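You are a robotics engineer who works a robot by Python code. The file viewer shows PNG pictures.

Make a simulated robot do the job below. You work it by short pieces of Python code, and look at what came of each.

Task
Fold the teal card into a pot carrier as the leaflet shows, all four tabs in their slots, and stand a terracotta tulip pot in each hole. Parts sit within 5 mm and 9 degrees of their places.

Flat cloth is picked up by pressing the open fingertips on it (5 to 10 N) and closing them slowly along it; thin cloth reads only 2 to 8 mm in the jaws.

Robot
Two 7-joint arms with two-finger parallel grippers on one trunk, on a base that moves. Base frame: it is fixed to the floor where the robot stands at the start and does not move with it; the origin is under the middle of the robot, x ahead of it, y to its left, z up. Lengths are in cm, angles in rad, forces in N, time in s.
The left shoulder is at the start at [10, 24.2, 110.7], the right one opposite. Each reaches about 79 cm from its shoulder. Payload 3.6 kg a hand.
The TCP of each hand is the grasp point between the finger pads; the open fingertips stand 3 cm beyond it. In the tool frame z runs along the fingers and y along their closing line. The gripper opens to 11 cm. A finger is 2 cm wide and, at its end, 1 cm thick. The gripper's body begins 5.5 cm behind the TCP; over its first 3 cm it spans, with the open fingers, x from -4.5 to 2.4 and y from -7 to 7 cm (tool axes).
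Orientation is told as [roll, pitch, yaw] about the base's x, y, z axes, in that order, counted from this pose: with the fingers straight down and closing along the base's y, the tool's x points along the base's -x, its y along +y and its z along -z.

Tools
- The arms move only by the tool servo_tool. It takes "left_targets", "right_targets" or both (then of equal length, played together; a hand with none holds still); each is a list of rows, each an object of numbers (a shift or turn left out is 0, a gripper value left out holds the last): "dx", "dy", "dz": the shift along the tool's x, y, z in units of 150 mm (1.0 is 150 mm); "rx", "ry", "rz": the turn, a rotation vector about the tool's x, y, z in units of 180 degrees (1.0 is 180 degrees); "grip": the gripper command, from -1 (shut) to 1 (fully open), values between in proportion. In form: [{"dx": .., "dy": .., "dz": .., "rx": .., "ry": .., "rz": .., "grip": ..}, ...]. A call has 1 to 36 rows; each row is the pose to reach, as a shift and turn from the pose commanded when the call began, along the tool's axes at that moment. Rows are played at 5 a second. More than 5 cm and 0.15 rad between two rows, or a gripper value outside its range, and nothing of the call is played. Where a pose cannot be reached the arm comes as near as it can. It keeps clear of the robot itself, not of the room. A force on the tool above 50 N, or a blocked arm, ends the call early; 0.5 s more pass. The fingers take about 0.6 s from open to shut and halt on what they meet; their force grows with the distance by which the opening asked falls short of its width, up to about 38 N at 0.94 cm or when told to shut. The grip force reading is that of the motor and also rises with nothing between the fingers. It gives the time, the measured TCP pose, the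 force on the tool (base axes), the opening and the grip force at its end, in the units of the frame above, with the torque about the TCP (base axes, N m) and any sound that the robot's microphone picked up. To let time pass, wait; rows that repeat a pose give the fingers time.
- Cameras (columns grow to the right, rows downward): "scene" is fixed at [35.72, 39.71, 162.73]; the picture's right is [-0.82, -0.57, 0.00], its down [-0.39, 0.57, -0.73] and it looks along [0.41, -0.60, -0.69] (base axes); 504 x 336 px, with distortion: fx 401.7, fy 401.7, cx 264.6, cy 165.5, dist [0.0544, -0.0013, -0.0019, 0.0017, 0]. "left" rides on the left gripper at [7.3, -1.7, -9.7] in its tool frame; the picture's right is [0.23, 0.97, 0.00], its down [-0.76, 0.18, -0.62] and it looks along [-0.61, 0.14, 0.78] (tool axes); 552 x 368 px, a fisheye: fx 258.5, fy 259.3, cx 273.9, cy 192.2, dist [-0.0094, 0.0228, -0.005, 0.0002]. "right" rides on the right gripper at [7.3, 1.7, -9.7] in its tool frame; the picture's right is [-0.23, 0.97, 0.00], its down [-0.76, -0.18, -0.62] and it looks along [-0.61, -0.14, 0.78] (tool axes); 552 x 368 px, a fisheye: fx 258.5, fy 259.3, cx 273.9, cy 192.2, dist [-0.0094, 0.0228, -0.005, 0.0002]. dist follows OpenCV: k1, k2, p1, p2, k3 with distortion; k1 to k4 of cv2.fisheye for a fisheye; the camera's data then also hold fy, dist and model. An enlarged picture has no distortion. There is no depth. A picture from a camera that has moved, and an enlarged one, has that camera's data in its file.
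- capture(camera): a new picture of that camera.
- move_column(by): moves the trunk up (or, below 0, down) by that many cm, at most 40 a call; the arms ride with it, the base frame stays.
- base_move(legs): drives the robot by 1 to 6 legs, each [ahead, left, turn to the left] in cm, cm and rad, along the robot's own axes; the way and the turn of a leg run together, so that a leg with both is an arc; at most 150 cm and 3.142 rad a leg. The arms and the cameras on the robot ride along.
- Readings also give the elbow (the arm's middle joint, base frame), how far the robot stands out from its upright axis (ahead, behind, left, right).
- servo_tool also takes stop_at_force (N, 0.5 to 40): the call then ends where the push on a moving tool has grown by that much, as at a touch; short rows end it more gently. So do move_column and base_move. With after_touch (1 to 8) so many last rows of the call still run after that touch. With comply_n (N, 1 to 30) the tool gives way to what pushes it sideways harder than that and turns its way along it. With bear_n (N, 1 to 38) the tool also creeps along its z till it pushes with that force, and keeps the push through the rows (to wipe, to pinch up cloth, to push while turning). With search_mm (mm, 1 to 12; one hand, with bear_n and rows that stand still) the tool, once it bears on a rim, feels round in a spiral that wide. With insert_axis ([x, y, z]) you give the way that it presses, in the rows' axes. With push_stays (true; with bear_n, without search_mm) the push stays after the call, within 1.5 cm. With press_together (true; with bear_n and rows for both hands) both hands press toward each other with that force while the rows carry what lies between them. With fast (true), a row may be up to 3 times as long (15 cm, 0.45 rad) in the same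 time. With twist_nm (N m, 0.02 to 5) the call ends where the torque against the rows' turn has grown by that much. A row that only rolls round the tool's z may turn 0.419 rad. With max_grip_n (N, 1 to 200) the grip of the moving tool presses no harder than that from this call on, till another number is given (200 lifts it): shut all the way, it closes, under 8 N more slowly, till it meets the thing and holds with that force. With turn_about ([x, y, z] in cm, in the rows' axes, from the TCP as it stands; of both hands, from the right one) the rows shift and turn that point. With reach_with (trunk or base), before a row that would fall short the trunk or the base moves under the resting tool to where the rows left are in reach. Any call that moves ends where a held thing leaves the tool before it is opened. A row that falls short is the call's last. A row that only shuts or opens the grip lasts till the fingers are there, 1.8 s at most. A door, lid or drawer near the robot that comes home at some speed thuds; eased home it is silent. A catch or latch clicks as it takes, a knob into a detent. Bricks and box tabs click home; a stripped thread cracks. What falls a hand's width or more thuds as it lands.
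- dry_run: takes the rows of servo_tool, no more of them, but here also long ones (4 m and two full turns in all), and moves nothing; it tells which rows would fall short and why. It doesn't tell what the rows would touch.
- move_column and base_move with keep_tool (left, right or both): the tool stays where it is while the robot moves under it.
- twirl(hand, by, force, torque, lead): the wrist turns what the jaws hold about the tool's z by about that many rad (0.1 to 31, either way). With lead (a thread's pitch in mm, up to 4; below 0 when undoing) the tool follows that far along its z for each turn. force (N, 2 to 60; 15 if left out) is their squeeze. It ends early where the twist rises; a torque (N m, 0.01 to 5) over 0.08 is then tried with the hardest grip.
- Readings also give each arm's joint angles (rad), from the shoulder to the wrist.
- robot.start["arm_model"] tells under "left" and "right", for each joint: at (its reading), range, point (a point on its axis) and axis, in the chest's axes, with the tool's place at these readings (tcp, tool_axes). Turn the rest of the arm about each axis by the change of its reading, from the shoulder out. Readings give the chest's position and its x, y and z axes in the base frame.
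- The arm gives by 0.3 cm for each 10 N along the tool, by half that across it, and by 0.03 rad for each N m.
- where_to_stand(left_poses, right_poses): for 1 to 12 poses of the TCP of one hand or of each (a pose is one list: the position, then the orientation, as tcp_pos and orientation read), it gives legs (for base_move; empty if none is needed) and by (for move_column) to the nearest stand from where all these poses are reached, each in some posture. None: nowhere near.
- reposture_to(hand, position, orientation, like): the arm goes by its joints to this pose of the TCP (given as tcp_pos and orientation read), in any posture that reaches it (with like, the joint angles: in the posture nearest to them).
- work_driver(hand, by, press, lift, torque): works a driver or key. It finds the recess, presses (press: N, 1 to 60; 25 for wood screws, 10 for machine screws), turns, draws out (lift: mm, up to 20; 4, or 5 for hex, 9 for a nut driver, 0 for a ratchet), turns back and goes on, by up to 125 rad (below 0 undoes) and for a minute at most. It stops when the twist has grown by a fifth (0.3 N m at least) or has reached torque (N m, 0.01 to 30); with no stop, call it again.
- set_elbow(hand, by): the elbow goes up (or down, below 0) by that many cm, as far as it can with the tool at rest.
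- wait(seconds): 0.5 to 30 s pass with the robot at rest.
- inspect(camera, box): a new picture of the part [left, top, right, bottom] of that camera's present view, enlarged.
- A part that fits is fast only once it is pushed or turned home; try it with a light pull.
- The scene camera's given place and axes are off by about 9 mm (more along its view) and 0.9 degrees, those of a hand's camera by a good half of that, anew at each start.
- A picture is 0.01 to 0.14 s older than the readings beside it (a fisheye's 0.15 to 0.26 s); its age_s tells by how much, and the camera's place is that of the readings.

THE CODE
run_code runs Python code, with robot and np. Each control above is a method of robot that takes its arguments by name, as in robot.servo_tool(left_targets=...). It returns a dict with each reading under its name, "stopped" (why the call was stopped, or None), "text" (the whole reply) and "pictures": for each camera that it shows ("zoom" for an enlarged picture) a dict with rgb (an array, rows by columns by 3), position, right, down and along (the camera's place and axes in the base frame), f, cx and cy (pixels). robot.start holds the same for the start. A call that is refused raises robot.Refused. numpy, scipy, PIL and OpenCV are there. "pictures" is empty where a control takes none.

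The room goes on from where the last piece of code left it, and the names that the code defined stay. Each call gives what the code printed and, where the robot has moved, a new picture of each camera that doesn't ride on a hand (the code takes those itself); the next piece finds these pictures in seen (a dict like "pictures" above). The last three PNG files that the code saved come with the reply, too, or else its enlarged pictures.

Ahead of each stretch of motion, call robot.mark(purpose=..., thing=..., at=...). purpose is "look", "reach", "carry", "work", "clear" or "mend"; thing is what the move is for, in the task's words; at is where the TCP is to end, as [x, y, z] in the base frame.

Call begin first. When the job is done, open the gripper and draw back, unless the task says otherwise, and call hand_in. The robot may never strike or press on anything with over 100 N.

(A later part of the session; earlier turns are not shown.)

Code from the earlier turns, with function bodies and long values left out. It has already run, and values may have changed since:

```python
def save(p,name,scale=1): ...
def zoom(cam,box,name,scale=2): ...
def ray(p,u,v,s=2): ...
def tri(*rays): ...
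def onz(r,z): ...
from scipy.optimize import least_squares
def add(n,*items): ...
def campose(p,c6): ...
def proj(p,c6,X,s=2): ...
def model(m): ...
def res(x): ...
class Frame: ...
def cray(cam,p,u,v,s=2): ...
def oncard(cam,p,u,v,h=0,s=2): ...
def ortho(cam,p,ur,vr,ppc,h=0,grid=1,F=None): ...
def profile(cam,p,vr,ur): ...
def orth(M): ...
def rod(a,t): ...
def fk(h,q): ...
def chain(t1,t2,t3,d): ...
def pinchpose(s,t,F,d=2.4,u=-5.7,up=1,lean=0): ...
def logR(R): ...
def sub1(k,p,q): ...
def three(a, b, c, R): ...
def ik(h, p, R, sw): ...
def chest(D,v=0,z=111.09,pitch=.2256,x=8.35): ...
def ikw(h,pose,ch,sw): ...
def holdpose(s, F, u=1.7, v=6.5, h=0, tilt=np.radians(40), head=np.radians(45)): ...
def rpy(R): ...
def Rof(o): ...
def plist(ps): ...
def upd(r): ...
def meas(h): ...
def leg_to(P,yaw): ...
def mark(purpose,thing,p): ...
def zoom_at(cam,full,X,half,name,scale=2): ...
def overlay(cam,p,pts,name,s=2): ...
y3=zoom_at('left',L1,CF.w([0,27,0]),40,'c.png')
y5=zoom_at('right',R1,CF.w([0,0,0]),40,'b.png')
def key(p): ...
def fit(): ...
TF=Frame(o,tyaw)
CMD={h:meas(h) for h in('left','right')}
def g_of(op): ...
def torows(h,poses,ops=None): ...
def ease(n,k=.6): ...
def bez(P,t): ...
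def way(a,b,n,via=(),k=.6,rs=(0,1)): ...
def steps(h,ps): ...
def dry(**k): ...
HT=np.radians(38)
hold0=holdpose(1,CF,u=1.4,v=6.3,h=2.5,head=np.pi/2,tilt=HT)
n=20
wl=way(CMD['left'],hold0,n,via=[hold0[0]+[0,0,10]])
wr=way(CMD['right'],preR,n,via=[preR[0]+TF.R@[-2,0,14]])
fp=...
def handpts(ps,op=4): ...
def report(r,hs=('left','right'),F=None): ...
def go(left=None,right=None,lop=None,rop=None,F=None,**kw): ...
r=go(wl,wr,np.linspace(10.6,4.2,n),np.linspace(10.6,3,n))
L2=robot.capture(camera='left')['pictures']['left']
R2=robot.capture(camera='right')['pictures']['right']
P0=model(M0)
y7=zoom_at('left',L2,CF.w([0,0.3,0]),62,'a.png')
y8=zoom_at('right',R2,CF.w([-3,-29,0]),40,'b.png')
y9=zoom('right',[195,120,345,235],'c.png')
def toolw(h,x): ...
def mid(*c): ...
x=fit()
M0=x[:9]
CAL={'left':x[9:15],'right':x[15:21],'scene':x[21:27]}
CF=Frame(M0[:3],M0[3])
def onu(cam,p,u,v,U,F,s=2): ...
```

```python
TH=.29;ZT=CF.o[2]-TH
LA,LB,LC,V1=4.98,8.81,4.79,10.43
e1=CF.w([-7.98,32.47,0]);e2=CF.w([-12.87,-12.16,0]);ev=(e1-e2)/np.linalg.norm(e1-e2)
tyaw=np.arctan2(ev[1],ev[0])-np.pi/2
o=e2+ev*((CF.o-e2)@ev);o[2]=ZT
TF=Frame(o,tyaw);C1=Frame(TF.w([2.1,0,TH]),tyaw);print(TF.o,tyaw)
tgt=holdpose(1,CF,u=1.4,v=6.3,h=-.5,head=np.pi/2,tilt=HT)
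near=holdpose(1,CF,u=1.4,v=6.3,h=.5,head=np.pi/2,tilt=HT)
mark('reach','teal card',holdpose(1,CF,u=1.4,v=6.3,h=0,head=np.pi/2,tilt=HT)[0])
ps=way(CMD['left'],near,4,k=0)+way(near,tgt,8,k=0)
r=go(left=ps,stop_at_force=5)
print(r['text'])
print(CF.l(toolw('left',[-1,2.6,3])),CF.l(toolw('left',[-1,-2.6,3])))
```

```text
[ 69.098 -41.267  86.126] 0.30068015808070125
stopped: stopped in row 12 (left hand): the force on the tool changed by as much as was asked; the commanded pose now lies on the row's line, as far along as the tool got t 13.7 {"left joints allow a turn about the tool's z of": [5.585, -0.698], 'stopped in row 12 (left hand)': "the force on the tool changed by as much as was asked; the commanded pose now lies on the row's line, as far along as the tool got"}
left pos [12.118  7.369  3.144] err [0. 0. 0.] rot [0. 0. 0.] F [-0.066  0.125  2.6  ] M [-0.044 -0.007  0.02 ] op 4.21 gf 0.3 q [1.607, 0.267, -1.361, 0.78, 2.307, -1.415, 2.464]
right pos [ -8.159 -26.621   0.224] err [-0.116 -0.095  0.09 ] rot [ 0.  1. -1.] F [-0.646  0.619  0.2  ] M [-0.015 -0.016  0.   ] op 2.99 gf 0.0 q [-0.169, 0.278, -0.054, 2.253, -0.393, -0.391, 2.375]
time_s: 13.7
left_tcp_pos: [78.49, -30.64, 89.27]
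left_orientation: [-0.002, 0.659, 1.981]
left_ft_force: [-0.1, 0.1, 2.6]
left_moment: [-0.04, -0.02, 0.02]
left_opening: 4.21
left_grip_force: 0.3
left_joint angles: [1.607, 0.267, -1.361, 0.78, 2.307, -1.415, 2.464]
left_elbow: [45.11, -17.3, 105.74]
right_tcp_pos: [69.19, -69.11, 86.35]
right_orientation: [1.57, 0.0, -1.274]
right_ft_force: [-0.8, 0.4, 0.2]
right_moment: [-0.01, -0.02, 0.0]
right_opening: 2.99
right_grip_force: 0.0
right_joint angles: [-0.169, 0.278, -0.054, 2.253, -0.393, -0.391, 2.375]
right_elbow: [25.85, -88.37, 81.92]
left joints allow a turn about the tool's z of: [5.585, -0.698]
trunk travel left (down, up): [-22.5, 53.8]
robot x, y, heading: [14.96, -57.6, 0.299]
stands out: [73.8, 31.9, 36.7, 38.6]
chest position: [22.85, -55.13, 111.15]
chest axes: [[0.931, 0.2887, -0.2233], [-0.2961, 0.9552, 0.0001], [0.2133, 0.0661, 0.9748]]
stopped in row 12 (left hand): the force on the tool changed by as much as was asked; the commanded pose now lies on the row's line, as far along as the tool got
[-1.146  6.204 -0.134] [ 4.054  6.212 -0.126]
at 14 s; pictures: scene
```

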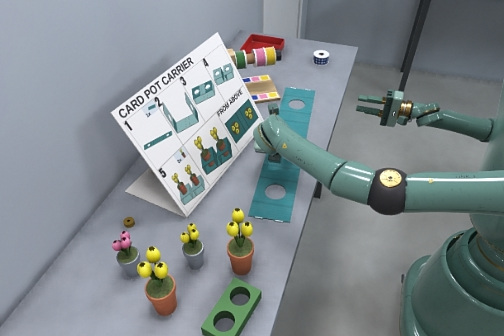

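```python
pl=CF.l(CMD['left'][0]);Rl=CF.R.T@holdpose(1,CF,head=np.pi/2,tilt=HT)[1]
pl[2]-=.13
a=(CF.w(pl),CF.R@Rl);b=(C1.w(pl),C1.R@Rl)
mark('carry','teal card',b[0])
r=go(left=[a]+way(a,b,15))
L3=robot.capture(camera='left')['pictures']['left'];R3=robot.capture(camera='right')['pictures']['right']
def cardpts(F): return model(np.r_[F.o,F.yaw,M0[4:]])
P1=cardpts(C1)
overlay('left',L3,P1,'a.png');overlay('right',R3,P1,'b.png')
```

```text
stopped: None t 17.3 {"left joints allow a turn about the tool's z of": [5.934, -0.873]}
left pos [3.374 7.264 3.194] err [-0.173  0.009  0.18 ] rot [-3. -2.  6.] F [ 2.477 -0.454  5.   ] M [-0.094 -0.065  0.08 ] op 4.17 gf 0.1 q [1.56, 0.529, -1.398, 1.358, 2.218, -1.309, 2.637]
right pos [ -8.168 -26.618   0.224] err [-0.126 -0.092  0.09 ] rot [ 0.  1. -1.] F [ 0.036 -0.221 -0.2  ] M [0.018 0.026 0.   ] op 2.99 gf 0.0 q [-0.169, 0.278, -0.054, 2.253, -0.394, -0.391, 2.375]
a.png sLF 542.3 211.8
a.png sRF 562.8 118.7
a.png sLN 689.9 249.9
a.png sRN 701.9 158.8
b.png C 551.9 235.6
b.png D 554.3 346.9
b.png tRF 553.0 259.1
b.png tRN 554.3 311.6
at 17 s; pictures: scene, a.png, b.png
```

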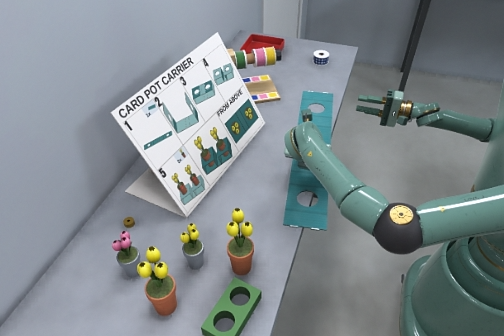

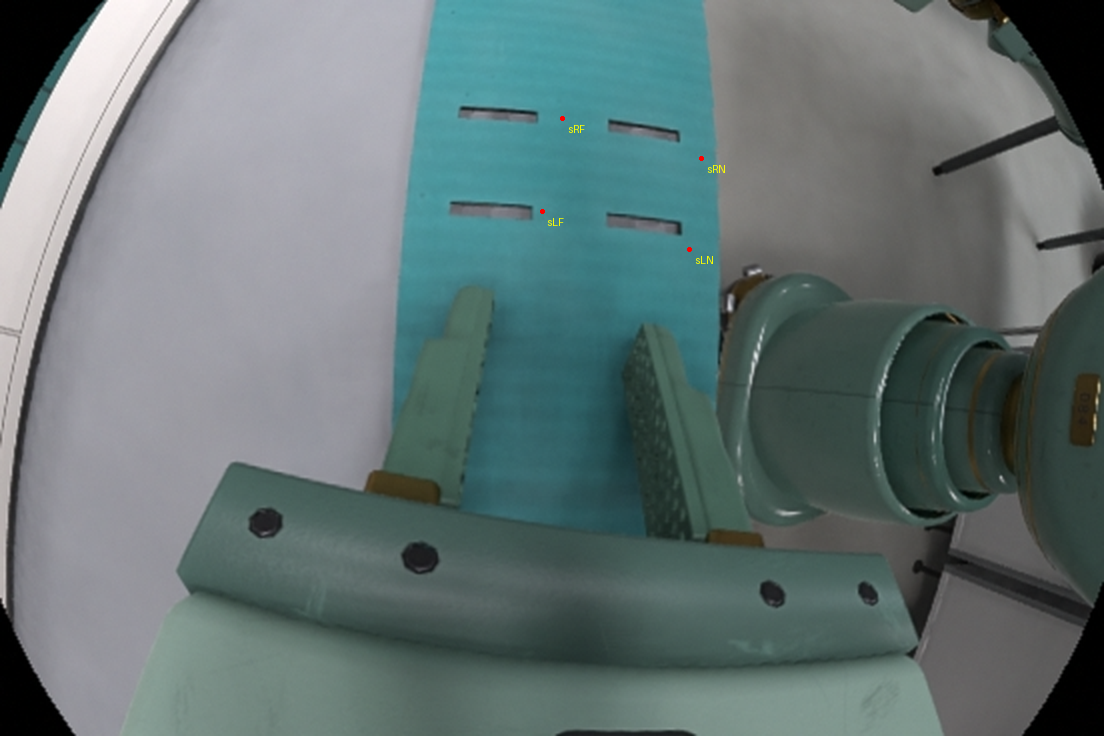

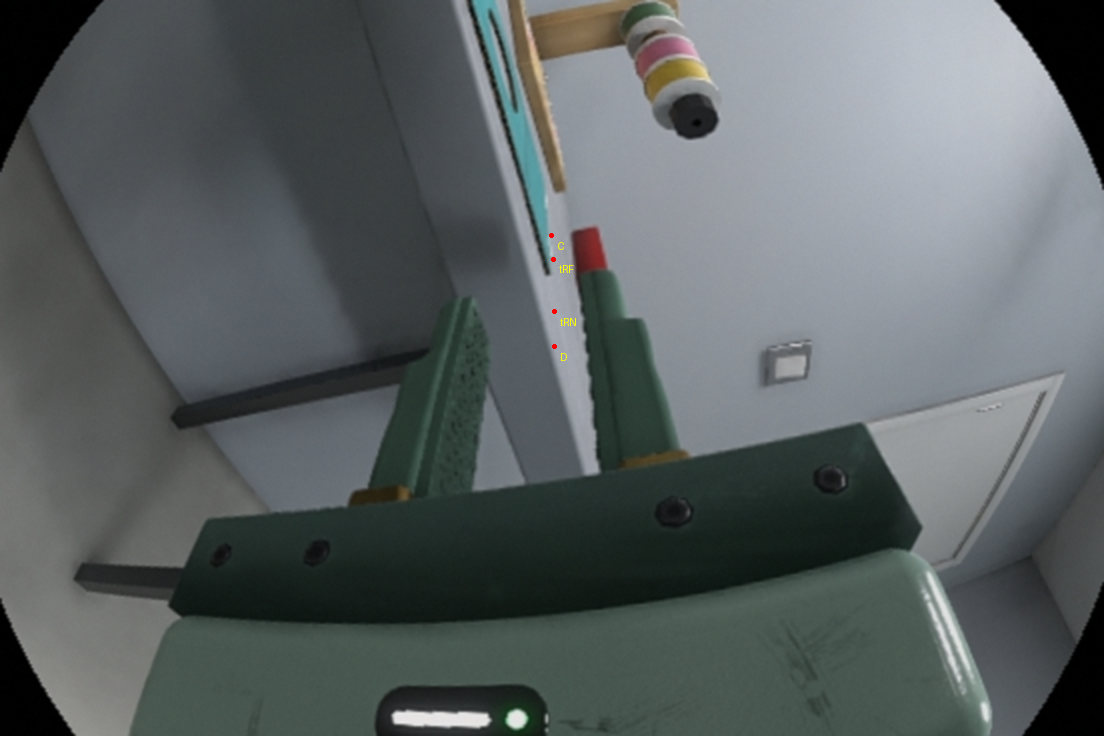

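```python
PL=model(np.r_[0,0,0,0,M0[4:]])
def cardfit(items,F0):
    def res(x):
        F=Frame([x[0],x[1],CF.o[2]],x[2])
        return np.concatenate([(proj(p,CAL[cam],F.w(PL[n] if isinstance(n,str) else n))-[u,v]) for n,cam,p,u,v in items])
    s=least_squares(res,[F0.o[0],F0.o[1],F0.yaw]);F=Frame([s.x[0],s.x[1],CF.o[2]],s.x[2])
    print('card in T',TF.l(F.o),'yaw',round(F.yaw-tyaw,4),'res',s.fun.round(1));return F
C2=cardfit([('sRF','left',L3,498,114),('sRN','left',L3,645,130),('sLF','left',L3,491,210),('sLN','left',L3,645,223),('D','right',R3,551,273)],C1)
print({k:TF.l(C2.w(PL[k])) for k in 'ABCD'})
print(C2.l(toolw('left',[-1,2.6,3])),C2.l(toolw('left',[-1,-2.6,3])))
```

```text
card in T [ 3.983 -0.051  0.29 ] yaw 0.1663 res [-1.   0.5 -0.7 -0.7 -0.1  1.2  1.2  0.1  3.9  1. ]
{'A': array([-5.914, 27.707,  0.29 ]), 'B': array([ 4.276, 29.417,  0.29 ]), 'C': array([ 13.879, -27.808,   0.29 ]), 'D': array([  3.69 , -29.518,   0.29 ])}
[-2.122  6.675 -0.077] [ 3.011  5.844 -0.069]
at 17 s; pictures: none, as the robot has not moved
```

```python
pl=C2.l(CMD['left'][0]);Rl=C2.R.T@CMD['left'][1]
pl[2]-=.38
a=(C2.w(pl),C2.R@Rl);b=(C1.w(pl),C1.R@Rl)
mark('mend','teal card',b[0])
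r=go(left=way(CMD['left'],a,2,k=0)+way(a,b,10))
L4=robot.capture(camera='left')['pictures']['left'];R4=robot.capture(camera='right')['pictures']['right']
overlay('left',L4,P1,'a.png');overlay('right',R4,P1,'b.png')
```

```text
stopped: None t 20.0 {"left joints allow a turn about the tool's z of": [6.109, -0.873]}
left pos [2.96  7.277 3.104] err [0.08  0.001 0.47 ] rot [-13.  -6.   9.] F [ 5.174 -0.871 11.9  ] M [-0.127  0.029  0.11 ] op 4.15 gf 0.0 q [1.548, 0.492, -1.368, 1.278, 2.328, -1.438, 2.484]
right pos [ -8.206 -26.638   0.204] err [-0.163 -0.111  0.07 ] rot [ 0.  1. -1.] F [-0.096  0.03  -0.1  ] M [-0.001  0.032  0.   ] op 2.99 gf 0.0 q [-0.169, 0.278, -0.054, 2.253, -0.394, -0.389, 2.375]
a.png sLF 494.9 214.2
a.png sRF 501.3 117.9
a.png sLN 649.7 226.8
a.png sRN 648.1 133.3
b.png C 552.1 235.0
b.png D 554.7 345.8
b.png tRF 553.2 258.4
b.png tRN 554.6 310.7
at 20 s; pictures: scene, a.png, b.png
```

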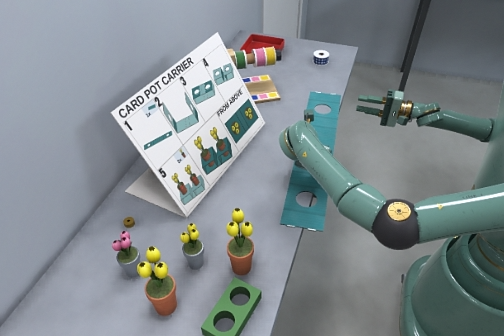

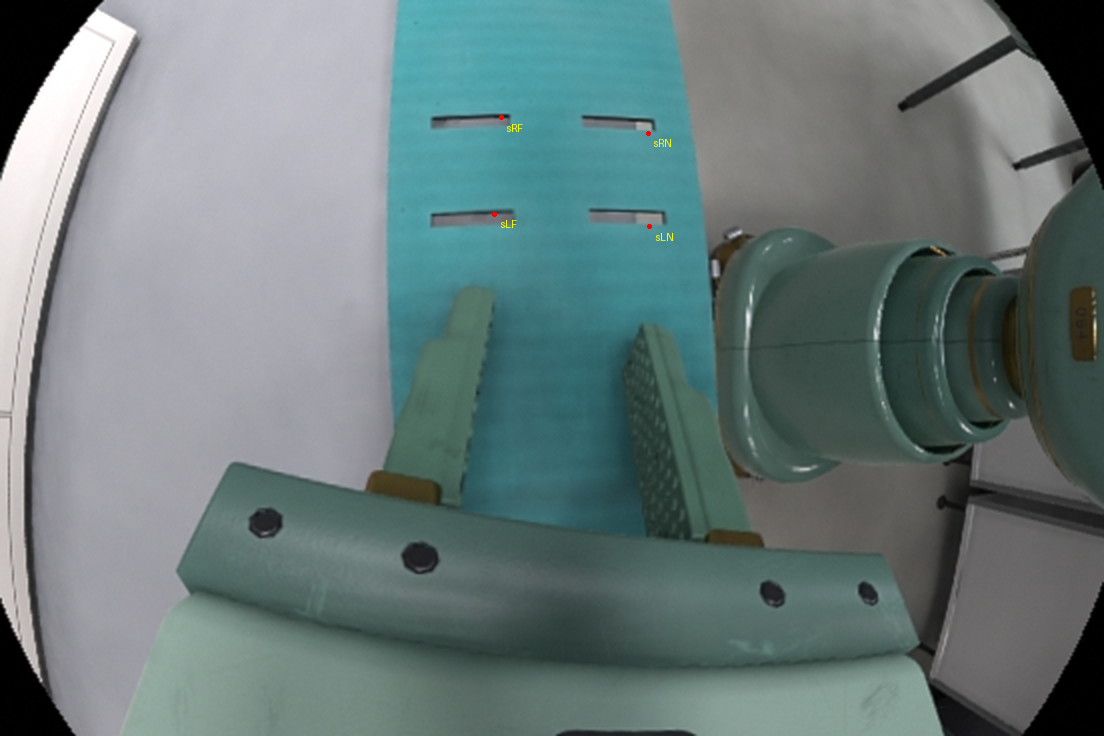

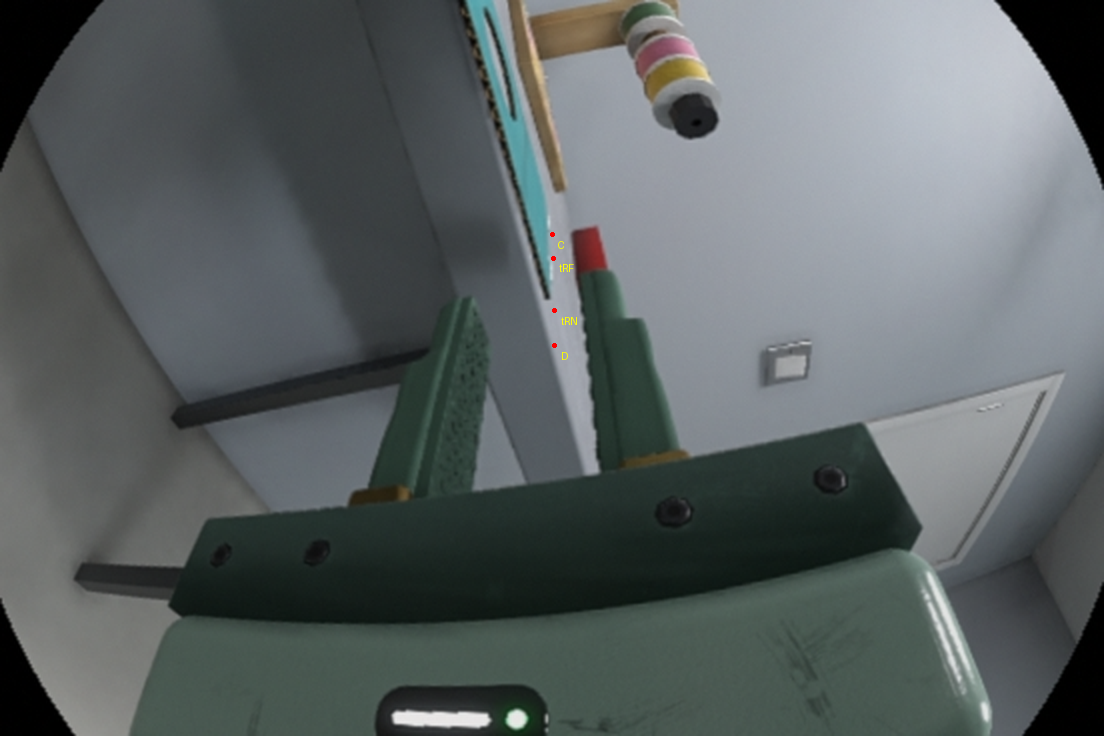

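```python
C3=cardfit([('sRF','left',L4,471,121),('sRN','left',L4,619,123),('sLF','left',L4,472,218),('sLN','left',L4,628,217),('D','right',R4,552,297)],C1)
print({k:TF.l(C3.w(PL[k])) for k in 'ABCD'})
print(C3.l(toolw('left',[-1,2.6,3])),C3.l(toolw('left',[-1,-2.6,3])))
print(TF.l(toolw('left',[-1,2.6,3])),TF.l(toolw('left',[-1,-2.6,3])))
print('edge',TF.l(onz(cray('left',L4,636,218),ZT)),TF.l(onz(cray('left',L4,636,126),ZT)))
```

```text
card in T [ 2.968 -0.021  0.29 ] yaw 0.1092 res [-2.   2.1 -1.3 -1.1  1.   2.5  1.2 -1.3  3.5  2.5]
{'A': array([-5.328, 28.256,  0.29 ]), 'B': array([ 4.942, 29.382,  0.29 ]), 'C': array([ 11.263, -28.298,   0.29 ]), 'D': array([  0.993, -29.424,   0.29 ])}
[-1.987  6.878 -0.173] [ 3.03   5.509 -0.132]
[0.243 6.6   0.117] [5.379 5.786 0.158]
edge [-0.011  1.373  0.   ] [-0.052 -2.11   0.   ]
at 20 s; pictures: none, as the robot has not moved
```

```python
piv=toolw('left',[-1,0,3])
def turned(ps,piv,ax,ang,sh=(0,0,0)):
    Q=rod(ax,ang);return piv+Q@(ps[0]-piv)+np.array(sh),Q@ps[1]
ps=[turned(CMD['left'],piv,[0,0,1],-.13*t,TF.R@[.2,0,-.1]*min(1,4*t)) for t in ease(9)]
mark('mend','teal card',ps[-1][0])
r=go(left=ps)
L4=robot.capture(camera='left')['pictures']['left'];R4=robot.capture(camera='right')['pictures']['right']
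overlay('left',L4,P1,'a.png');overlay('right',R4,P1,'b.png')
```

```text
stopped: None t 22.1 {"left joints allow a turn about the tool's z of": [5.934, -0.873]}
left pos [2.987 7.195 3.144] err [-0.233 -0.063  0.61 ] rot [-10.   2.  12.] F [ 0.135  1.11  12.3  ] M [-0.105  0.033  0.16 ] op 4.17 gf 0.1 q [1.559, 0.429, -1.36, 1.155, 2.424, -1.581, 2.381]
right pos [ -8.206 -26.606   0.224] err [-0.164 -0.08   0.09 ] rot [ 0.  1. -1.] F [-0.211  1.008 -0.2  ] M [ 0.007 -0.013 -0.01 ] op 2.99 gf 0.0 q [-0.169, 0.278, -0.054, 2.253, -0.394, -0.389, 2.375]
a.png sLF 477.0 219.8
a.png sRF 470.7 121.9
a.png sLN 632.9 212.7
a.png sRN 619.4 119.0
b.png C 551.7 235.4
b.png D 554.2 346.3
b.png tRF 552.8 258.8
b.png tRN 554.1 311.1
at 22 s; pictures: scene, a.png, b.png
```

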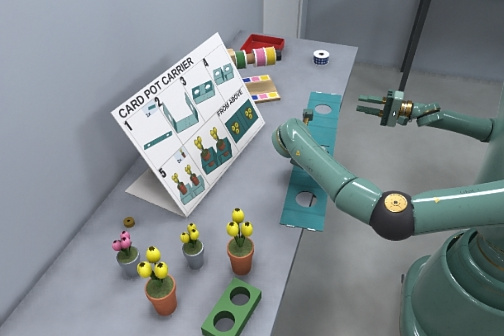

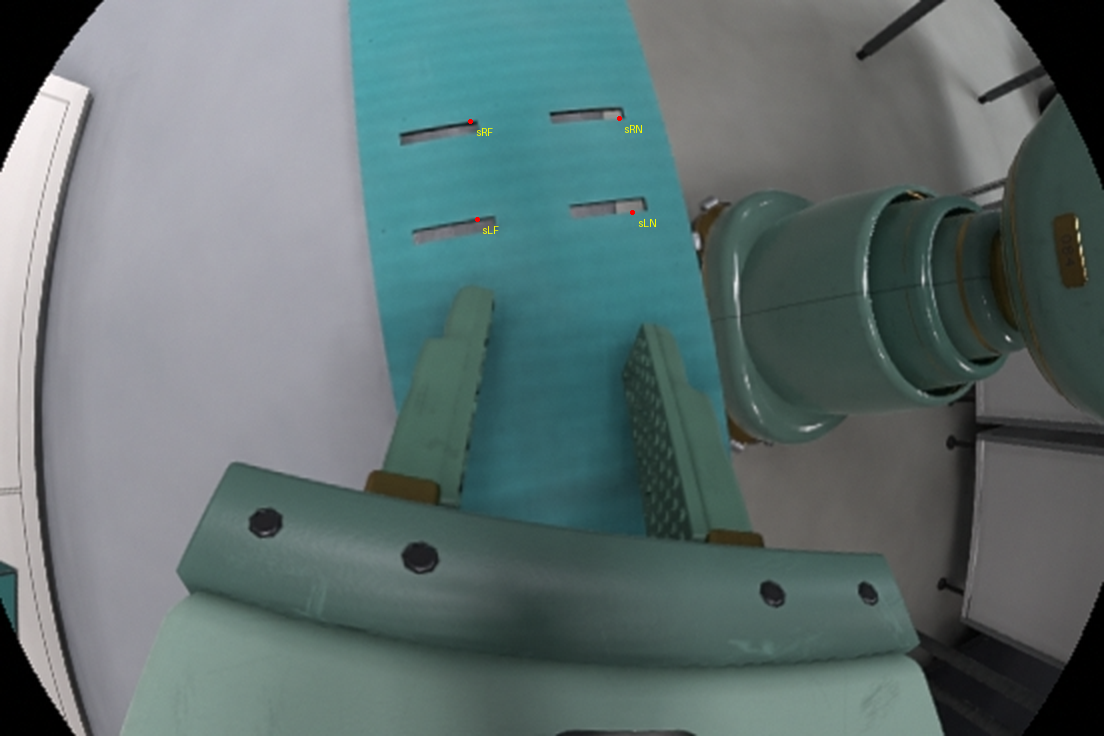

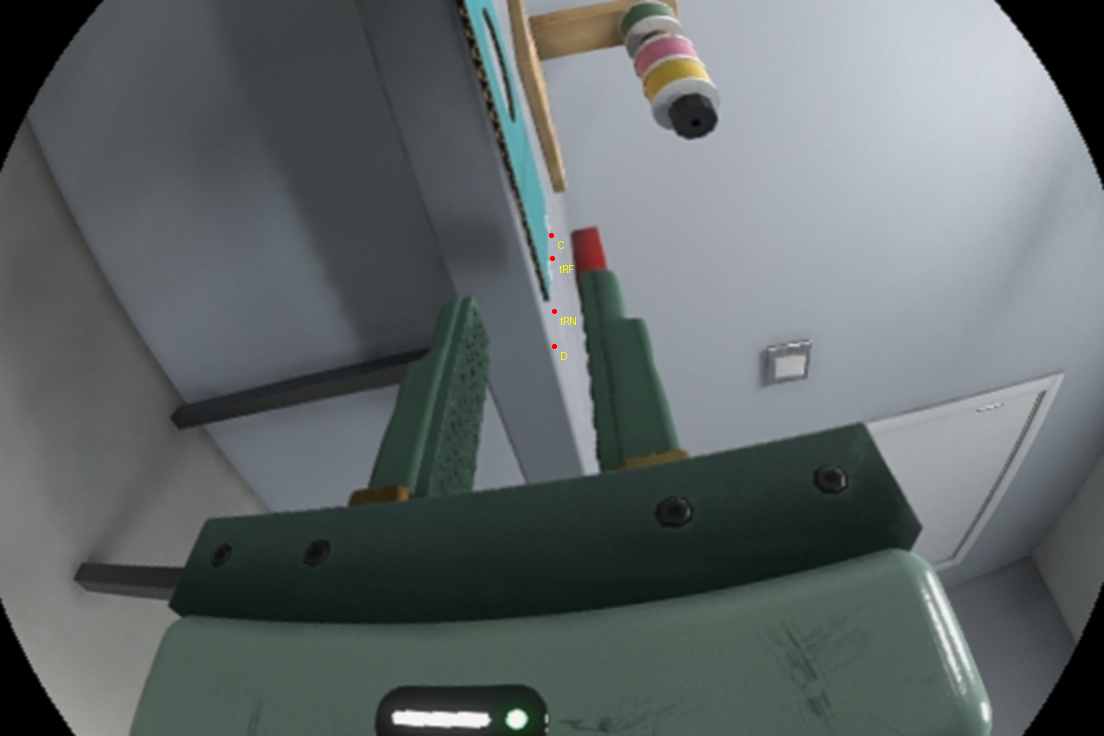

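```python
def find_slots(cam,p,F,s=2,names=('sRF','sRN','sLF','sLN')):
    im=p['rgb'].astype(float);t=(im[...,1]+im[...,2])/2-im[...,0]
    from scipy import ndimage as ni
    thr=np.median(t[t>25])*.5
    lab,n=ni.label(t<thr);out=[]
    for nm in names:
        q=proj(p,CAL[cam],F.w(PL[nm]),1);best=None
        for i in range(1,n+1):
            ys,xs=np.nonzero(lab==i)
            if not 300<len(xs)<12000: continue
            d=np.hypot(xs.mean()-q[0],ys.mean()-q[1])
            if best is None or d<best[0]: best=(d,xs.mean(),ys.mean())
        out.append((nm,cam,p,(best[1]+.5)*s-.5,(best[2]+.5)*s-.5))
    return out
y=zoom_at('left',L4,C3.w([0,0,0]),70,'a.png')
C3=cardfit(find_slots('left',y,C3)+[('D','right',R4,551,298)],C3)
overlay('left',y,cardpts(C3),'a.png')
print({k:TF.l(C3.w(PL[k])) for k in 'ABCD'})
hold1=holdpose(1,C1,u=0,v=6.0,h=-.36,head=np.pi/2,tilt=HT)
r=dry(left=[holdpose(1,C3,u=0,v=6.0,h=.5,head=np.pi/2,tilt=HT)]+[hold1]*len(fp),right=[CMD['right']]+[pinchpose(-1,t,C1) for t in fp])
```

```text
card in T [3.005 0.082 0.29 ] yaw 0.0944 res [-2.5  0.1  1.3 -2.1 -1.5  2.6  2.8  0.3  3.5  3.9]
a.png sLF 323.2 856.2
a.png sRF 246.4 462.1
a.png sLN 866.6 774.8
a.png sRN 797.6 396.5
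{'A': array([-4.873, 28.478,  0.29 ]), 'B': array([ 5.413, 29.452,  0.29 ]), 'C': array([ 10.883, -28.315,   0.29 ]), 'D': array([  0.597, -29.289,   0.29 ])}
right hand would fall short: row 9, 10, 11, 12, 13 (row 9: the arm would meet the robot's body; short by 0.8 cm and 2.426 rad; another posture of the arm reaches the last pose; with reach_with the robot looks for a place from which the rows are in reach)
at 22 s; pictures: scene, a.png
```

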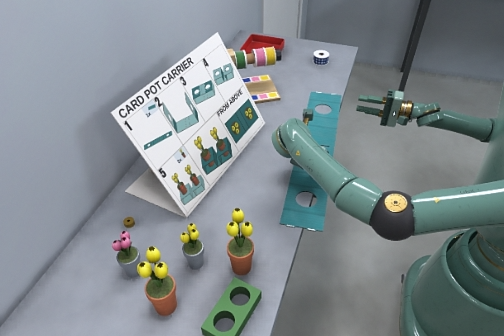

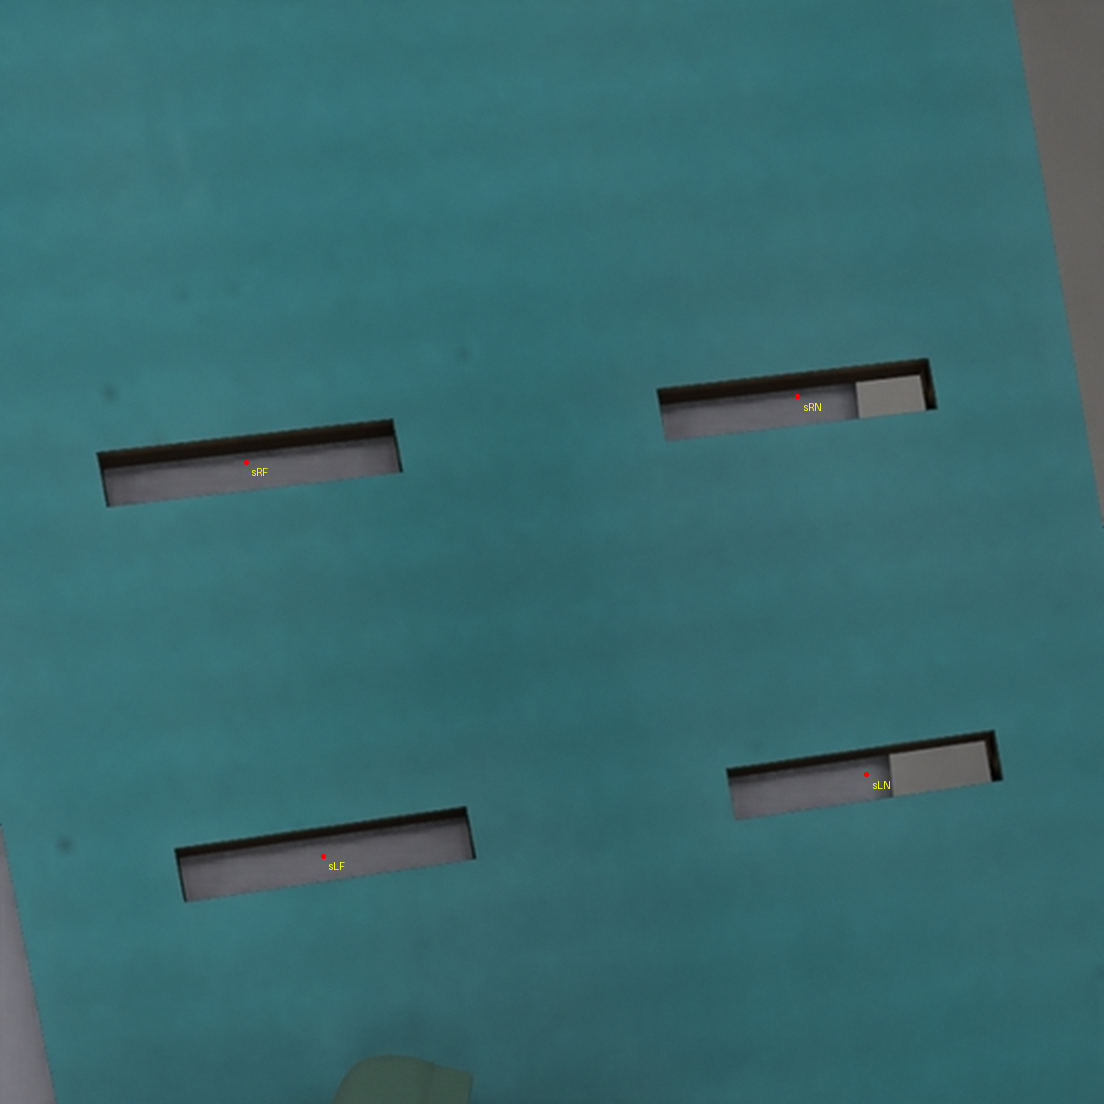

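```python
def fine(fp,n):
    fp=np.array(fp,float);c=np.r_[0,np.cumsum(np.abs(np.diff(fp,axis=0)).sum(1))]
    return [tuple(np.interp(x,c,fp[:,i]) for i in range(3)) for x in np.linspace(0,c[-1],n+1)[1:]]
ff=[(0,0,0)]+fine(fp,34)
print('fine');r=dry(right=[pinchpose(-1,t,C1) for t in ff])
print('coarse');r=dry(right=[pinchpose(-1,t,C1) for t in fp])
for sh in([0,-6,0],[4,0,0],[-3,0,0],[0,0,-8],[0,-3,0]):
    F=Frame(C1.w(sh),C1.yaw);print(sh);r=dry(right=[pinchpose(-1,t,F) for t in ff])
```

```text
fine
right hand would fall short: row 24, 25, 26, 27, 28, 29, 30, 31, 32, 33, 34, 35 (row 24: the arm would meet the robot's body; short by 0.2 cm and 2.635 rad; another posture of the arm reaches the last pose; with reach_with the robot looks for a place from which the rows are in reach)
coarse
right hand would fall short: row 8, 9, 10, 11, 12 (row 8: the arm would meet the robot's body; short by 0.7 cm and 2.426 rad; another posture of the arm reaches the last pose; with reach_with the robot looks for a place from which the rows are in reach)
[0, -6, 0]
right hand would fall short: row 24, 25, 26, 27, 28, 29, 30, 31, 32, 33, 34, 35 (row 24: the arm would meet the robot's body; short by 0.2 cm and 2.391 rad; another posture of the arm reaches the last pose; with reach_with the robot looks for a place from which the rows are in reach)
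[4, 0, 0]
right hand would fall short: row 24, 25, 26, 27, 28, 29, 30, 31, 32, 33, 34, 35 (row 24: the arm would meet the robot's body; short by 0.3 cm and 2.566 rad; another posture of the arm reaches the last pose; with reach_with the robot looks for a place from which the rows are in reach)
[-3, 0, 0]
right hand would fall short: row 9, 10, 11, 24, 25, 26, 27, 28, 29, 30, 31, 32, 33, 34, 35 (row 9: joint 4 at its end (1 is at the shoulder); short by 1.0 cm and 0.07 rad; another posture of the arm reaches the last pose; with reach_with the robot looks for a place from which the rows are in reach)
[0, 0, -8]
right hand would fall short: row 24, 25, 26, 27, 28, 29, 30, 31, 32, 33, 34, 35 (row 24: the arm would meet the robot's body; short by 0.2 cm and 2.81 rad; another posture of the arm reaches the last pose; with reach_with the robot looks for a place from which the rows are in reach)
[0, -3, 0]
right hand would fall short: row 24, 25, 26, 27, 28, 29, 30, 31, 32, 33, 34, 35 (row 24: the arm would meet the robot's body; short by 0.2 cm and 2.478 rad; another posture of the arm reaches the last pose; with reach_with the robot looks for a place from which the rows are in reach)
at 22 s; pictures: scene
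```

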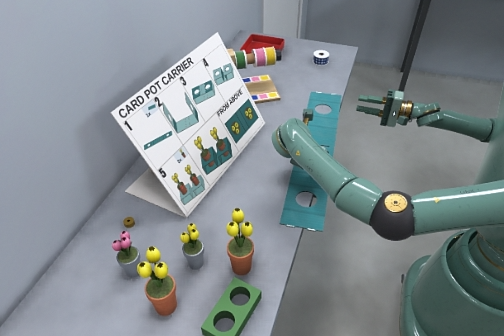

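```python
def torows(h,poses,ops=None):
    p0,R0=CMD[h];out=[];wp=np.zeros(3)
    for i,(p,R) in enumerate(poses):
        d=R0.T@(p-p0)/15;w=logR(R0.T@R)/np.pi;nw=np.linalg.norm(w)
        if nw>1e-6:
            w2=w*(nw-2)/nw
            if np.linalg.norm(w2-wp)<np.linalg.norm(w-wp): w=w2
        wp=w
        r=dict(dx=d[0],dy=d[1],dz=d[2],rx=w[0],ry=w[1],rz=w[2]);r={k:float(v) for k,v in r.items()}
        if ops is not None:
            op=ops[i] if np.ndim(ops) else ops
            if op is not None: r['grip']=g_of(op)
        out.append(r)
    return out
r=dry(left=[hold1]*len(ff),right=[pinchpose(-1,t,C1) for t in ff])
r=dry(right=[pinchpose(-1,t,C1) for t in ff])
```

```text
every row is in reach
every row is in reach
at 22 s; pictures: scene
```

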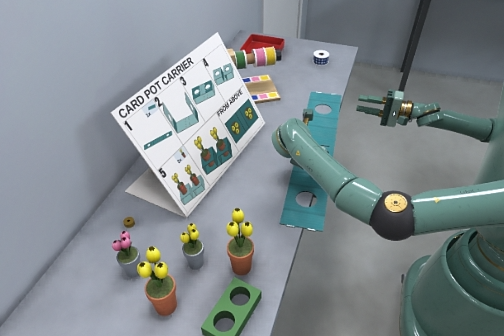

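```python
up=(CMD['left'][0]+[0,0,1.3],CMD['left'][1])
over=holdpose(1,C3,u=0,v=5.8,h=.3,head=np.pi/2,tilt=HT)
mark('mend','teal card',over[0])
ps=way(CMD['left'],up,2,k=0)+way(up,over,6,via=[over[0]+[0,0,.8]])
r=go(left=ps,lop=[4.2,4.2,6.5,9,11,11,11,11],F=C3)
L5=robot.capture(camera='left')['pictures']['left']
y=zoom_at('left',L5,C3.w([0,0,0]),70,'a.png')
C4=cardfit(find_slots('left',y,C3),C3)
print(C4.l(toolw('left',[-1,5.5,3])),C4.l(toolw('left',[-1,-5.5,3])))
overlay('left',L5,cardpts(C4),'a.png')
```

```text
stopped: None t 24.1 {"left joints allow a turn about the tool's z of": [6.109, -0.698]}
left pos [-0.013  6.917  3.224] err [-0.013  0.058 -0.056] rot [-2.  1. -2.] F [-0.023 -0.315  0.1  ] M [-0.024  0.021  0.02 ] op 10.97 gf 0.1 q [1.571, 0.574, -1.417, 1.48, 2.128, -1.225, 2.782]
right pos [-13.64  -25.528  -0.096] err [-0.134 -0.079  0.06 ] rot [ 0.  3. -1.] F [-0.769 -0.546  0.   ] M [ 0.    0.   -0.04] op 2.99 gf 0.1 q [-0.169, 0.278, -0.054, 2.253, -0.394, -0.391, 2.375]
card in T [3.084 0.009 0.29 ] yaw 0.0916 res [-3.5 -3.7  4.8 -1.6 -4.7  1.8  4.3  3.6]
[-5.605  5.925  0.251] [5.395 5.939 0.242]
a.png sLF 492.2 215.3
a.png sRF 514.6 122.1
a.png sLN 642.4 250.1
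a.png sRN 656.7 157.9
at 24 s; pictures: scene, a.png
```

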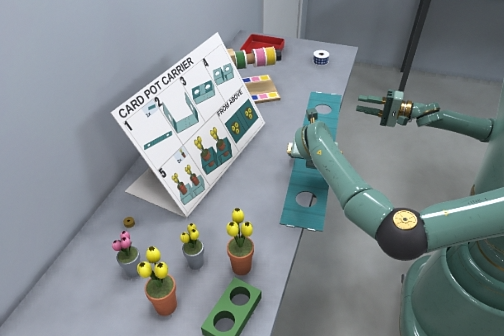

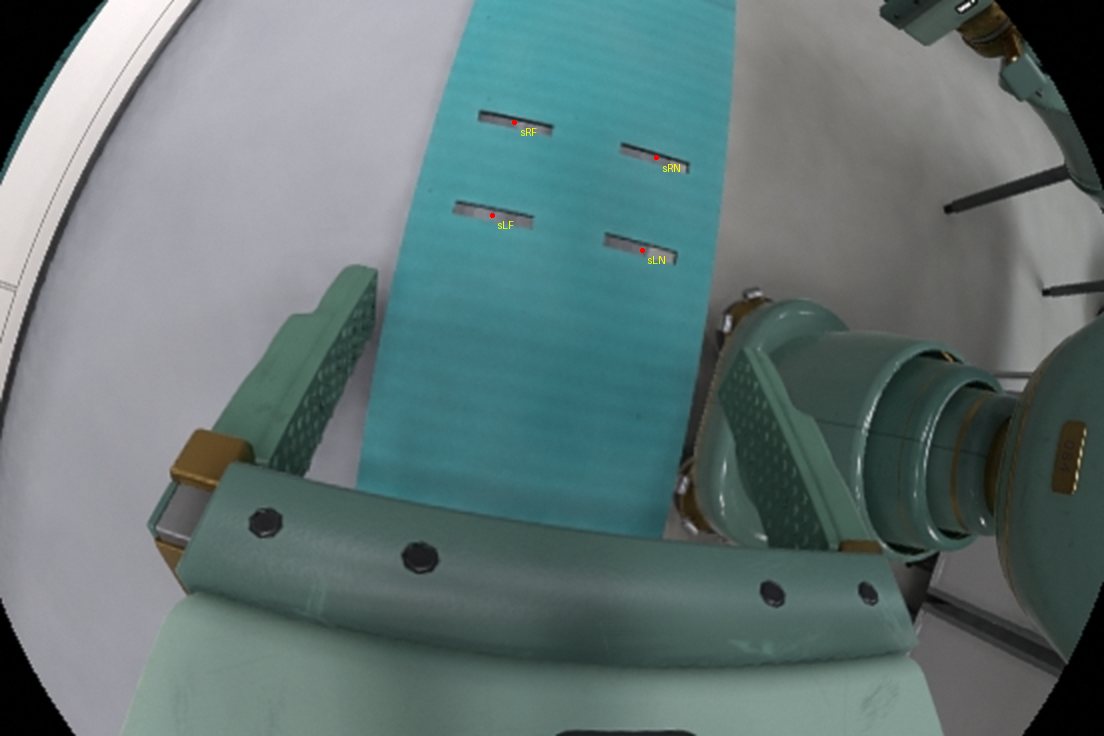

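```python
dn=(CMD['left'][0]+C4.R@[.1,0,-.63],CMD['left'][1])
mark('mend','teal card',dn[0])
r=go(left=way(CMD['left'],dn,3,k=0)+[dn,dn],lop=[11,11,11,11,0],F=C4,max_grip_n=15)
print(C4.l(toolw('left',[-1,5.2,3])),C4.l(toolw('left',[-1,-5.2,3])))
```

```text
stopped: None t 25.8 {'left_mean force': [0.04, 0.16, -0.19], 'right_mean force': [0.03, -0.25, -0.02], "left joints allow a turn about the tool's z of": [5.934, -0.698]}
left pos [-0.098  6.907  2.744] err [-0.106 -0.031  0.094] rot [-3.  3.  1.] F [ 0.185 -0.076  0.3  ] M [0.023 0.055 0.01 ] op 10.28 gf 14.1 q [1.559, 0.569, -1.419, 1.468, 2.119, -1.216, 2.773]
right pos [-13.638 -25.476  -0.096] err [-0.13  -0.071  0.06 ] rot [ 0.  3. -1.] F [-0.762 -0.01  -0.5  ] M [ 0.032 -0.002 -0.01 ] op 2.99 gf 0.1 q [-0.169, 0.278, -0.054, 2.253, -0.394, -0.391, 2.375]
[-5.303  5.822 -0.216] [ 5.097  5.858 -0.249]
at 26 s; pictures: scene
```

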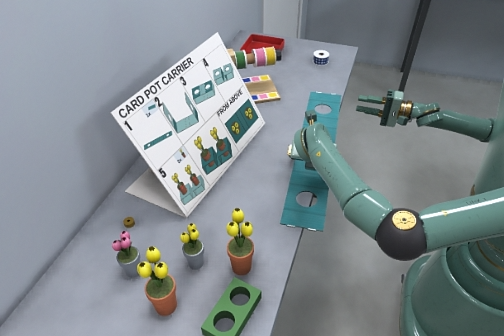

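```python
pl=C4.l(CMD['left'][0]);Rl=C4.R.T@CMD['left'][1];pl[2]-=.12;pl[0]+=.1
b=(C1.w(pl),C1.R@Rl)
mark('carry','teal card',b[0])
r=go(left=way(CMD['left'],b,6),F=C1)
L5=robot.capture(camera='left')['pictures']['left'];R5=robot.capture(camera='right')['pictures']['right']
y=zoom_at('left',L5,C1.w([0,0,0]),70,'a.png')
sl=find_slots('left',y,C1)
C5=cardfit(sl,C1)
overlay('left',L5,cardpts(C5),'a.png')
yr=zoom('right',[215,85,335,205],'b.png');overlay('right',yr,cardpts(C5),'b.png')
```

```text
stopped: None t 27.4 {"left joints allow a turn about the tool's z of": [5.934, -0.873]}
left pos [0.024 6.877 2.594] err [-0.085 -0.062  0.064] rot [-3.  1.  3.] F [0.553 0.771 3.9  ] M [-0.01  -0.133  0.06 ] op 10.28 gf 14.5 q [1.552, 0.552, -1.401, 1.428, 2.189, -1.285, 2.677]
right pos [-10.278 -26.615  -0.096] err [-0.135 -0.089  0.06 ] rot [ 0.  1. -1.] F [ 0.   0.  -0.5] M [ 0.032  0.001 -0.01 ] op 2.99 gf 0.1 q [-0.169, 0.278, -0.054, 2.253, -0.394, -0.389, 2.375]
card in T [2.031 0.007 0.29 ] yaw 0.0077 res [-2.3 -3.2  3.9 -1.7 -3.6  2.   2.7  3. ]
a.png sLF 500.2 211.9
a.png sRF 522.9 116.0
a.png sLN 654.8 248.1
a.png sRN 668.6 153.6
b.png C 558.9 328.2
b.png D 571.4 818.0
b.png tRF 564.0 435.5
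b.png tRN 570.3 667.0
at 27 s; pictures: scene, a.png, b.png
```

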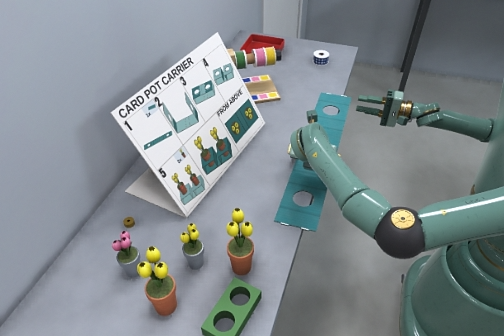

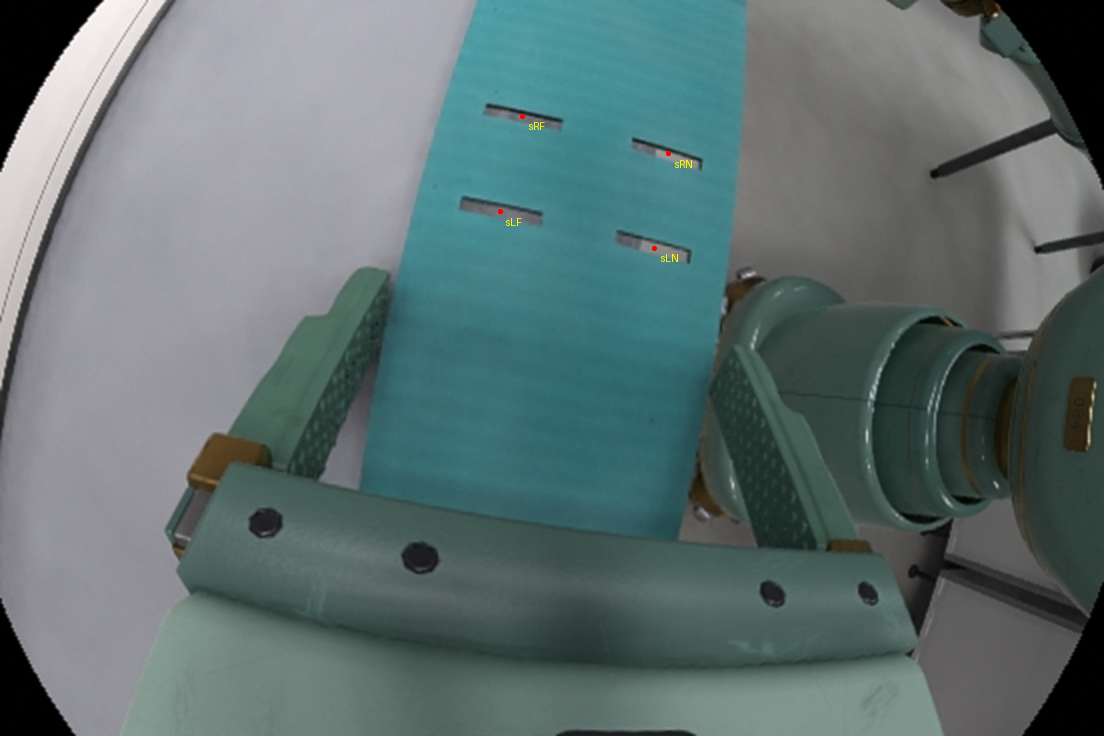

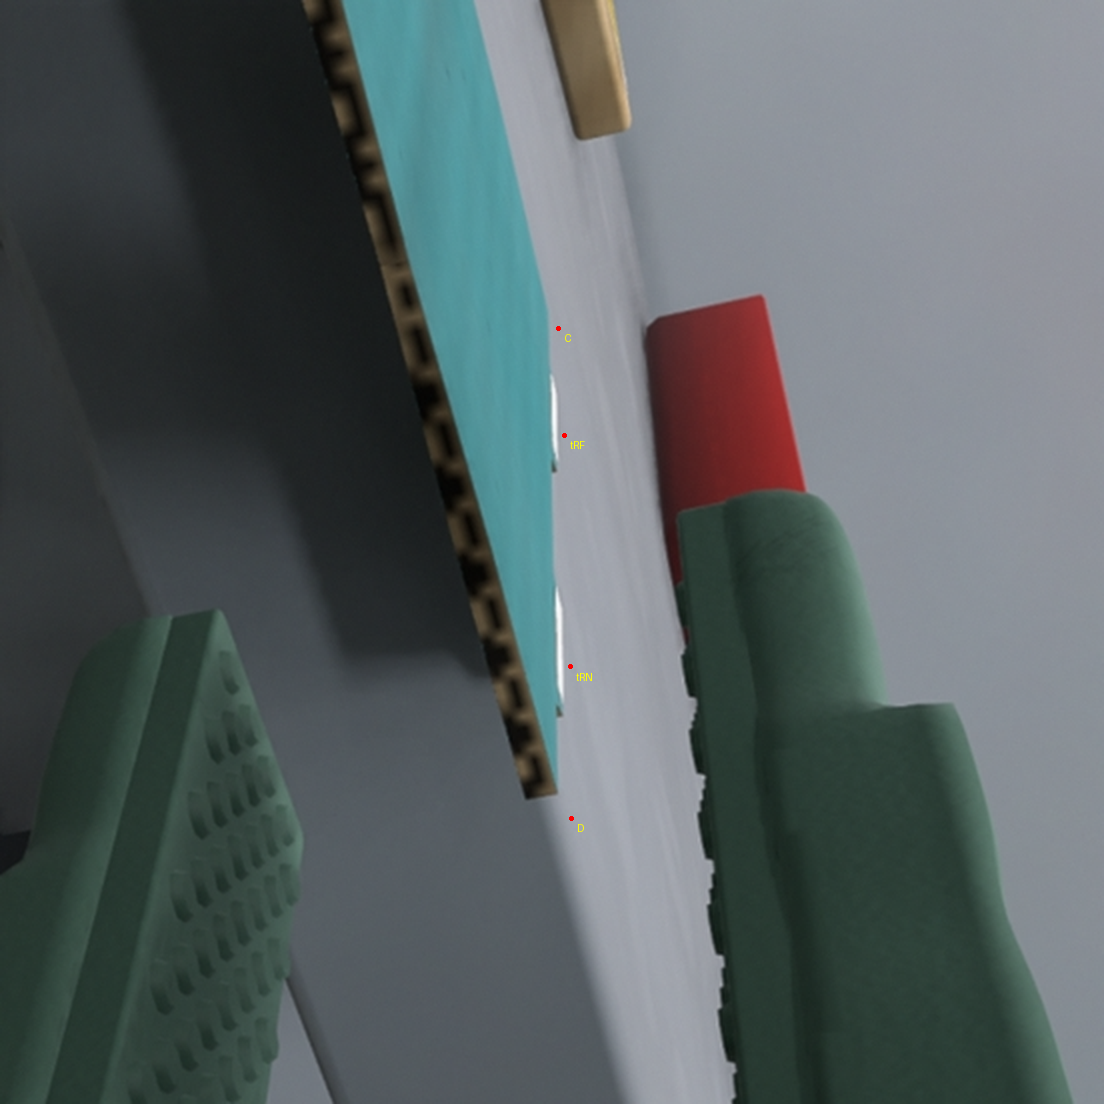

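```python
C5=cardfit(sl+[('D','right',yr,557,793),('tRN','right',yr,560,647),('tRF','right',yr,555,418)],C1)
print('D',onu('right',yr,557,793,-M0[5],C5),onu('right',yr,527,799,-M0[5],C5),'H3',onu('right',yr,408,262,-M0[5],C5),onu('right',yr,381,267,-M0[5],C5))
C6=cardfit([('D','right',yr,557,793),('tRN','right',yr,560,647),('tRF','right',yr,555,418)],C1)
print('left near edge',[C5.l(onz(cray('left',L5,*q),CF.o[2])) for q in((746,5),(678,535),(477,5),(361,483))])
ys=zoom('scene',[270,85,360,155],'a.png');overlay('scene',ys,cardpts(C5),'a.png')
ys2=zoom('scene',[260,175,350,240],'b.png');overlay('scene',ys2,cardpts(C5),'b.png')
yr2=zoom('right',[190,0,300,130],'c.png')
overlay('right',yr2,{str(v):C5.w([-M0[5],-v,0]) for v in(V1,V1+LA,V1+LA+LB)},'c.png')
```

```text
card in T [2.039 0.029 0.29 ] yaw 0.0199 res [-6.7  1.9  1.1 -3.5 -3.2  8.3  4.2  2.3 14.7  4.4  9.9  0.7  7.6 -1. ]
D [ -5.166 -28.939  -0.113] [ -5.166 -28.942  -0.376] H3 [ -5.166 -24.18   -0.156] [ -5.166 -24.172  -0.355]
card in T [2.11  0.472 0.29 ] yaw -0.0109 res [ 0.4  1.1 -1.  -1.8  1.2  0.5]
left near edge [array([ -5.191, -10.1  ,   0.   ]), array([-4.973, 10.674,  0.   ]), array([ 4.986, -6.148,  0.   ]), array([ 5.216, 10.479,  0.   ])]
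a.png C 551.8 69.6
a.png D 840.5 116.9
a.png sLF 451.3 628.7
a.png sRF 474.1 557.4
a.png sLN 615.1 660.5
a.png sRN 634.7 588.0
a.png tRF 626.4 79.7
a.png tRN 765.4 102.5
b.png A 634.9 575.5
b.png B 202.2 474.5
b.png tLN 519.8 553.5
b.png tLF 311.0 504.7
c.png 24.22 701.6 971.9
at 27 s; pictures: a.png, b.png, c.png
```

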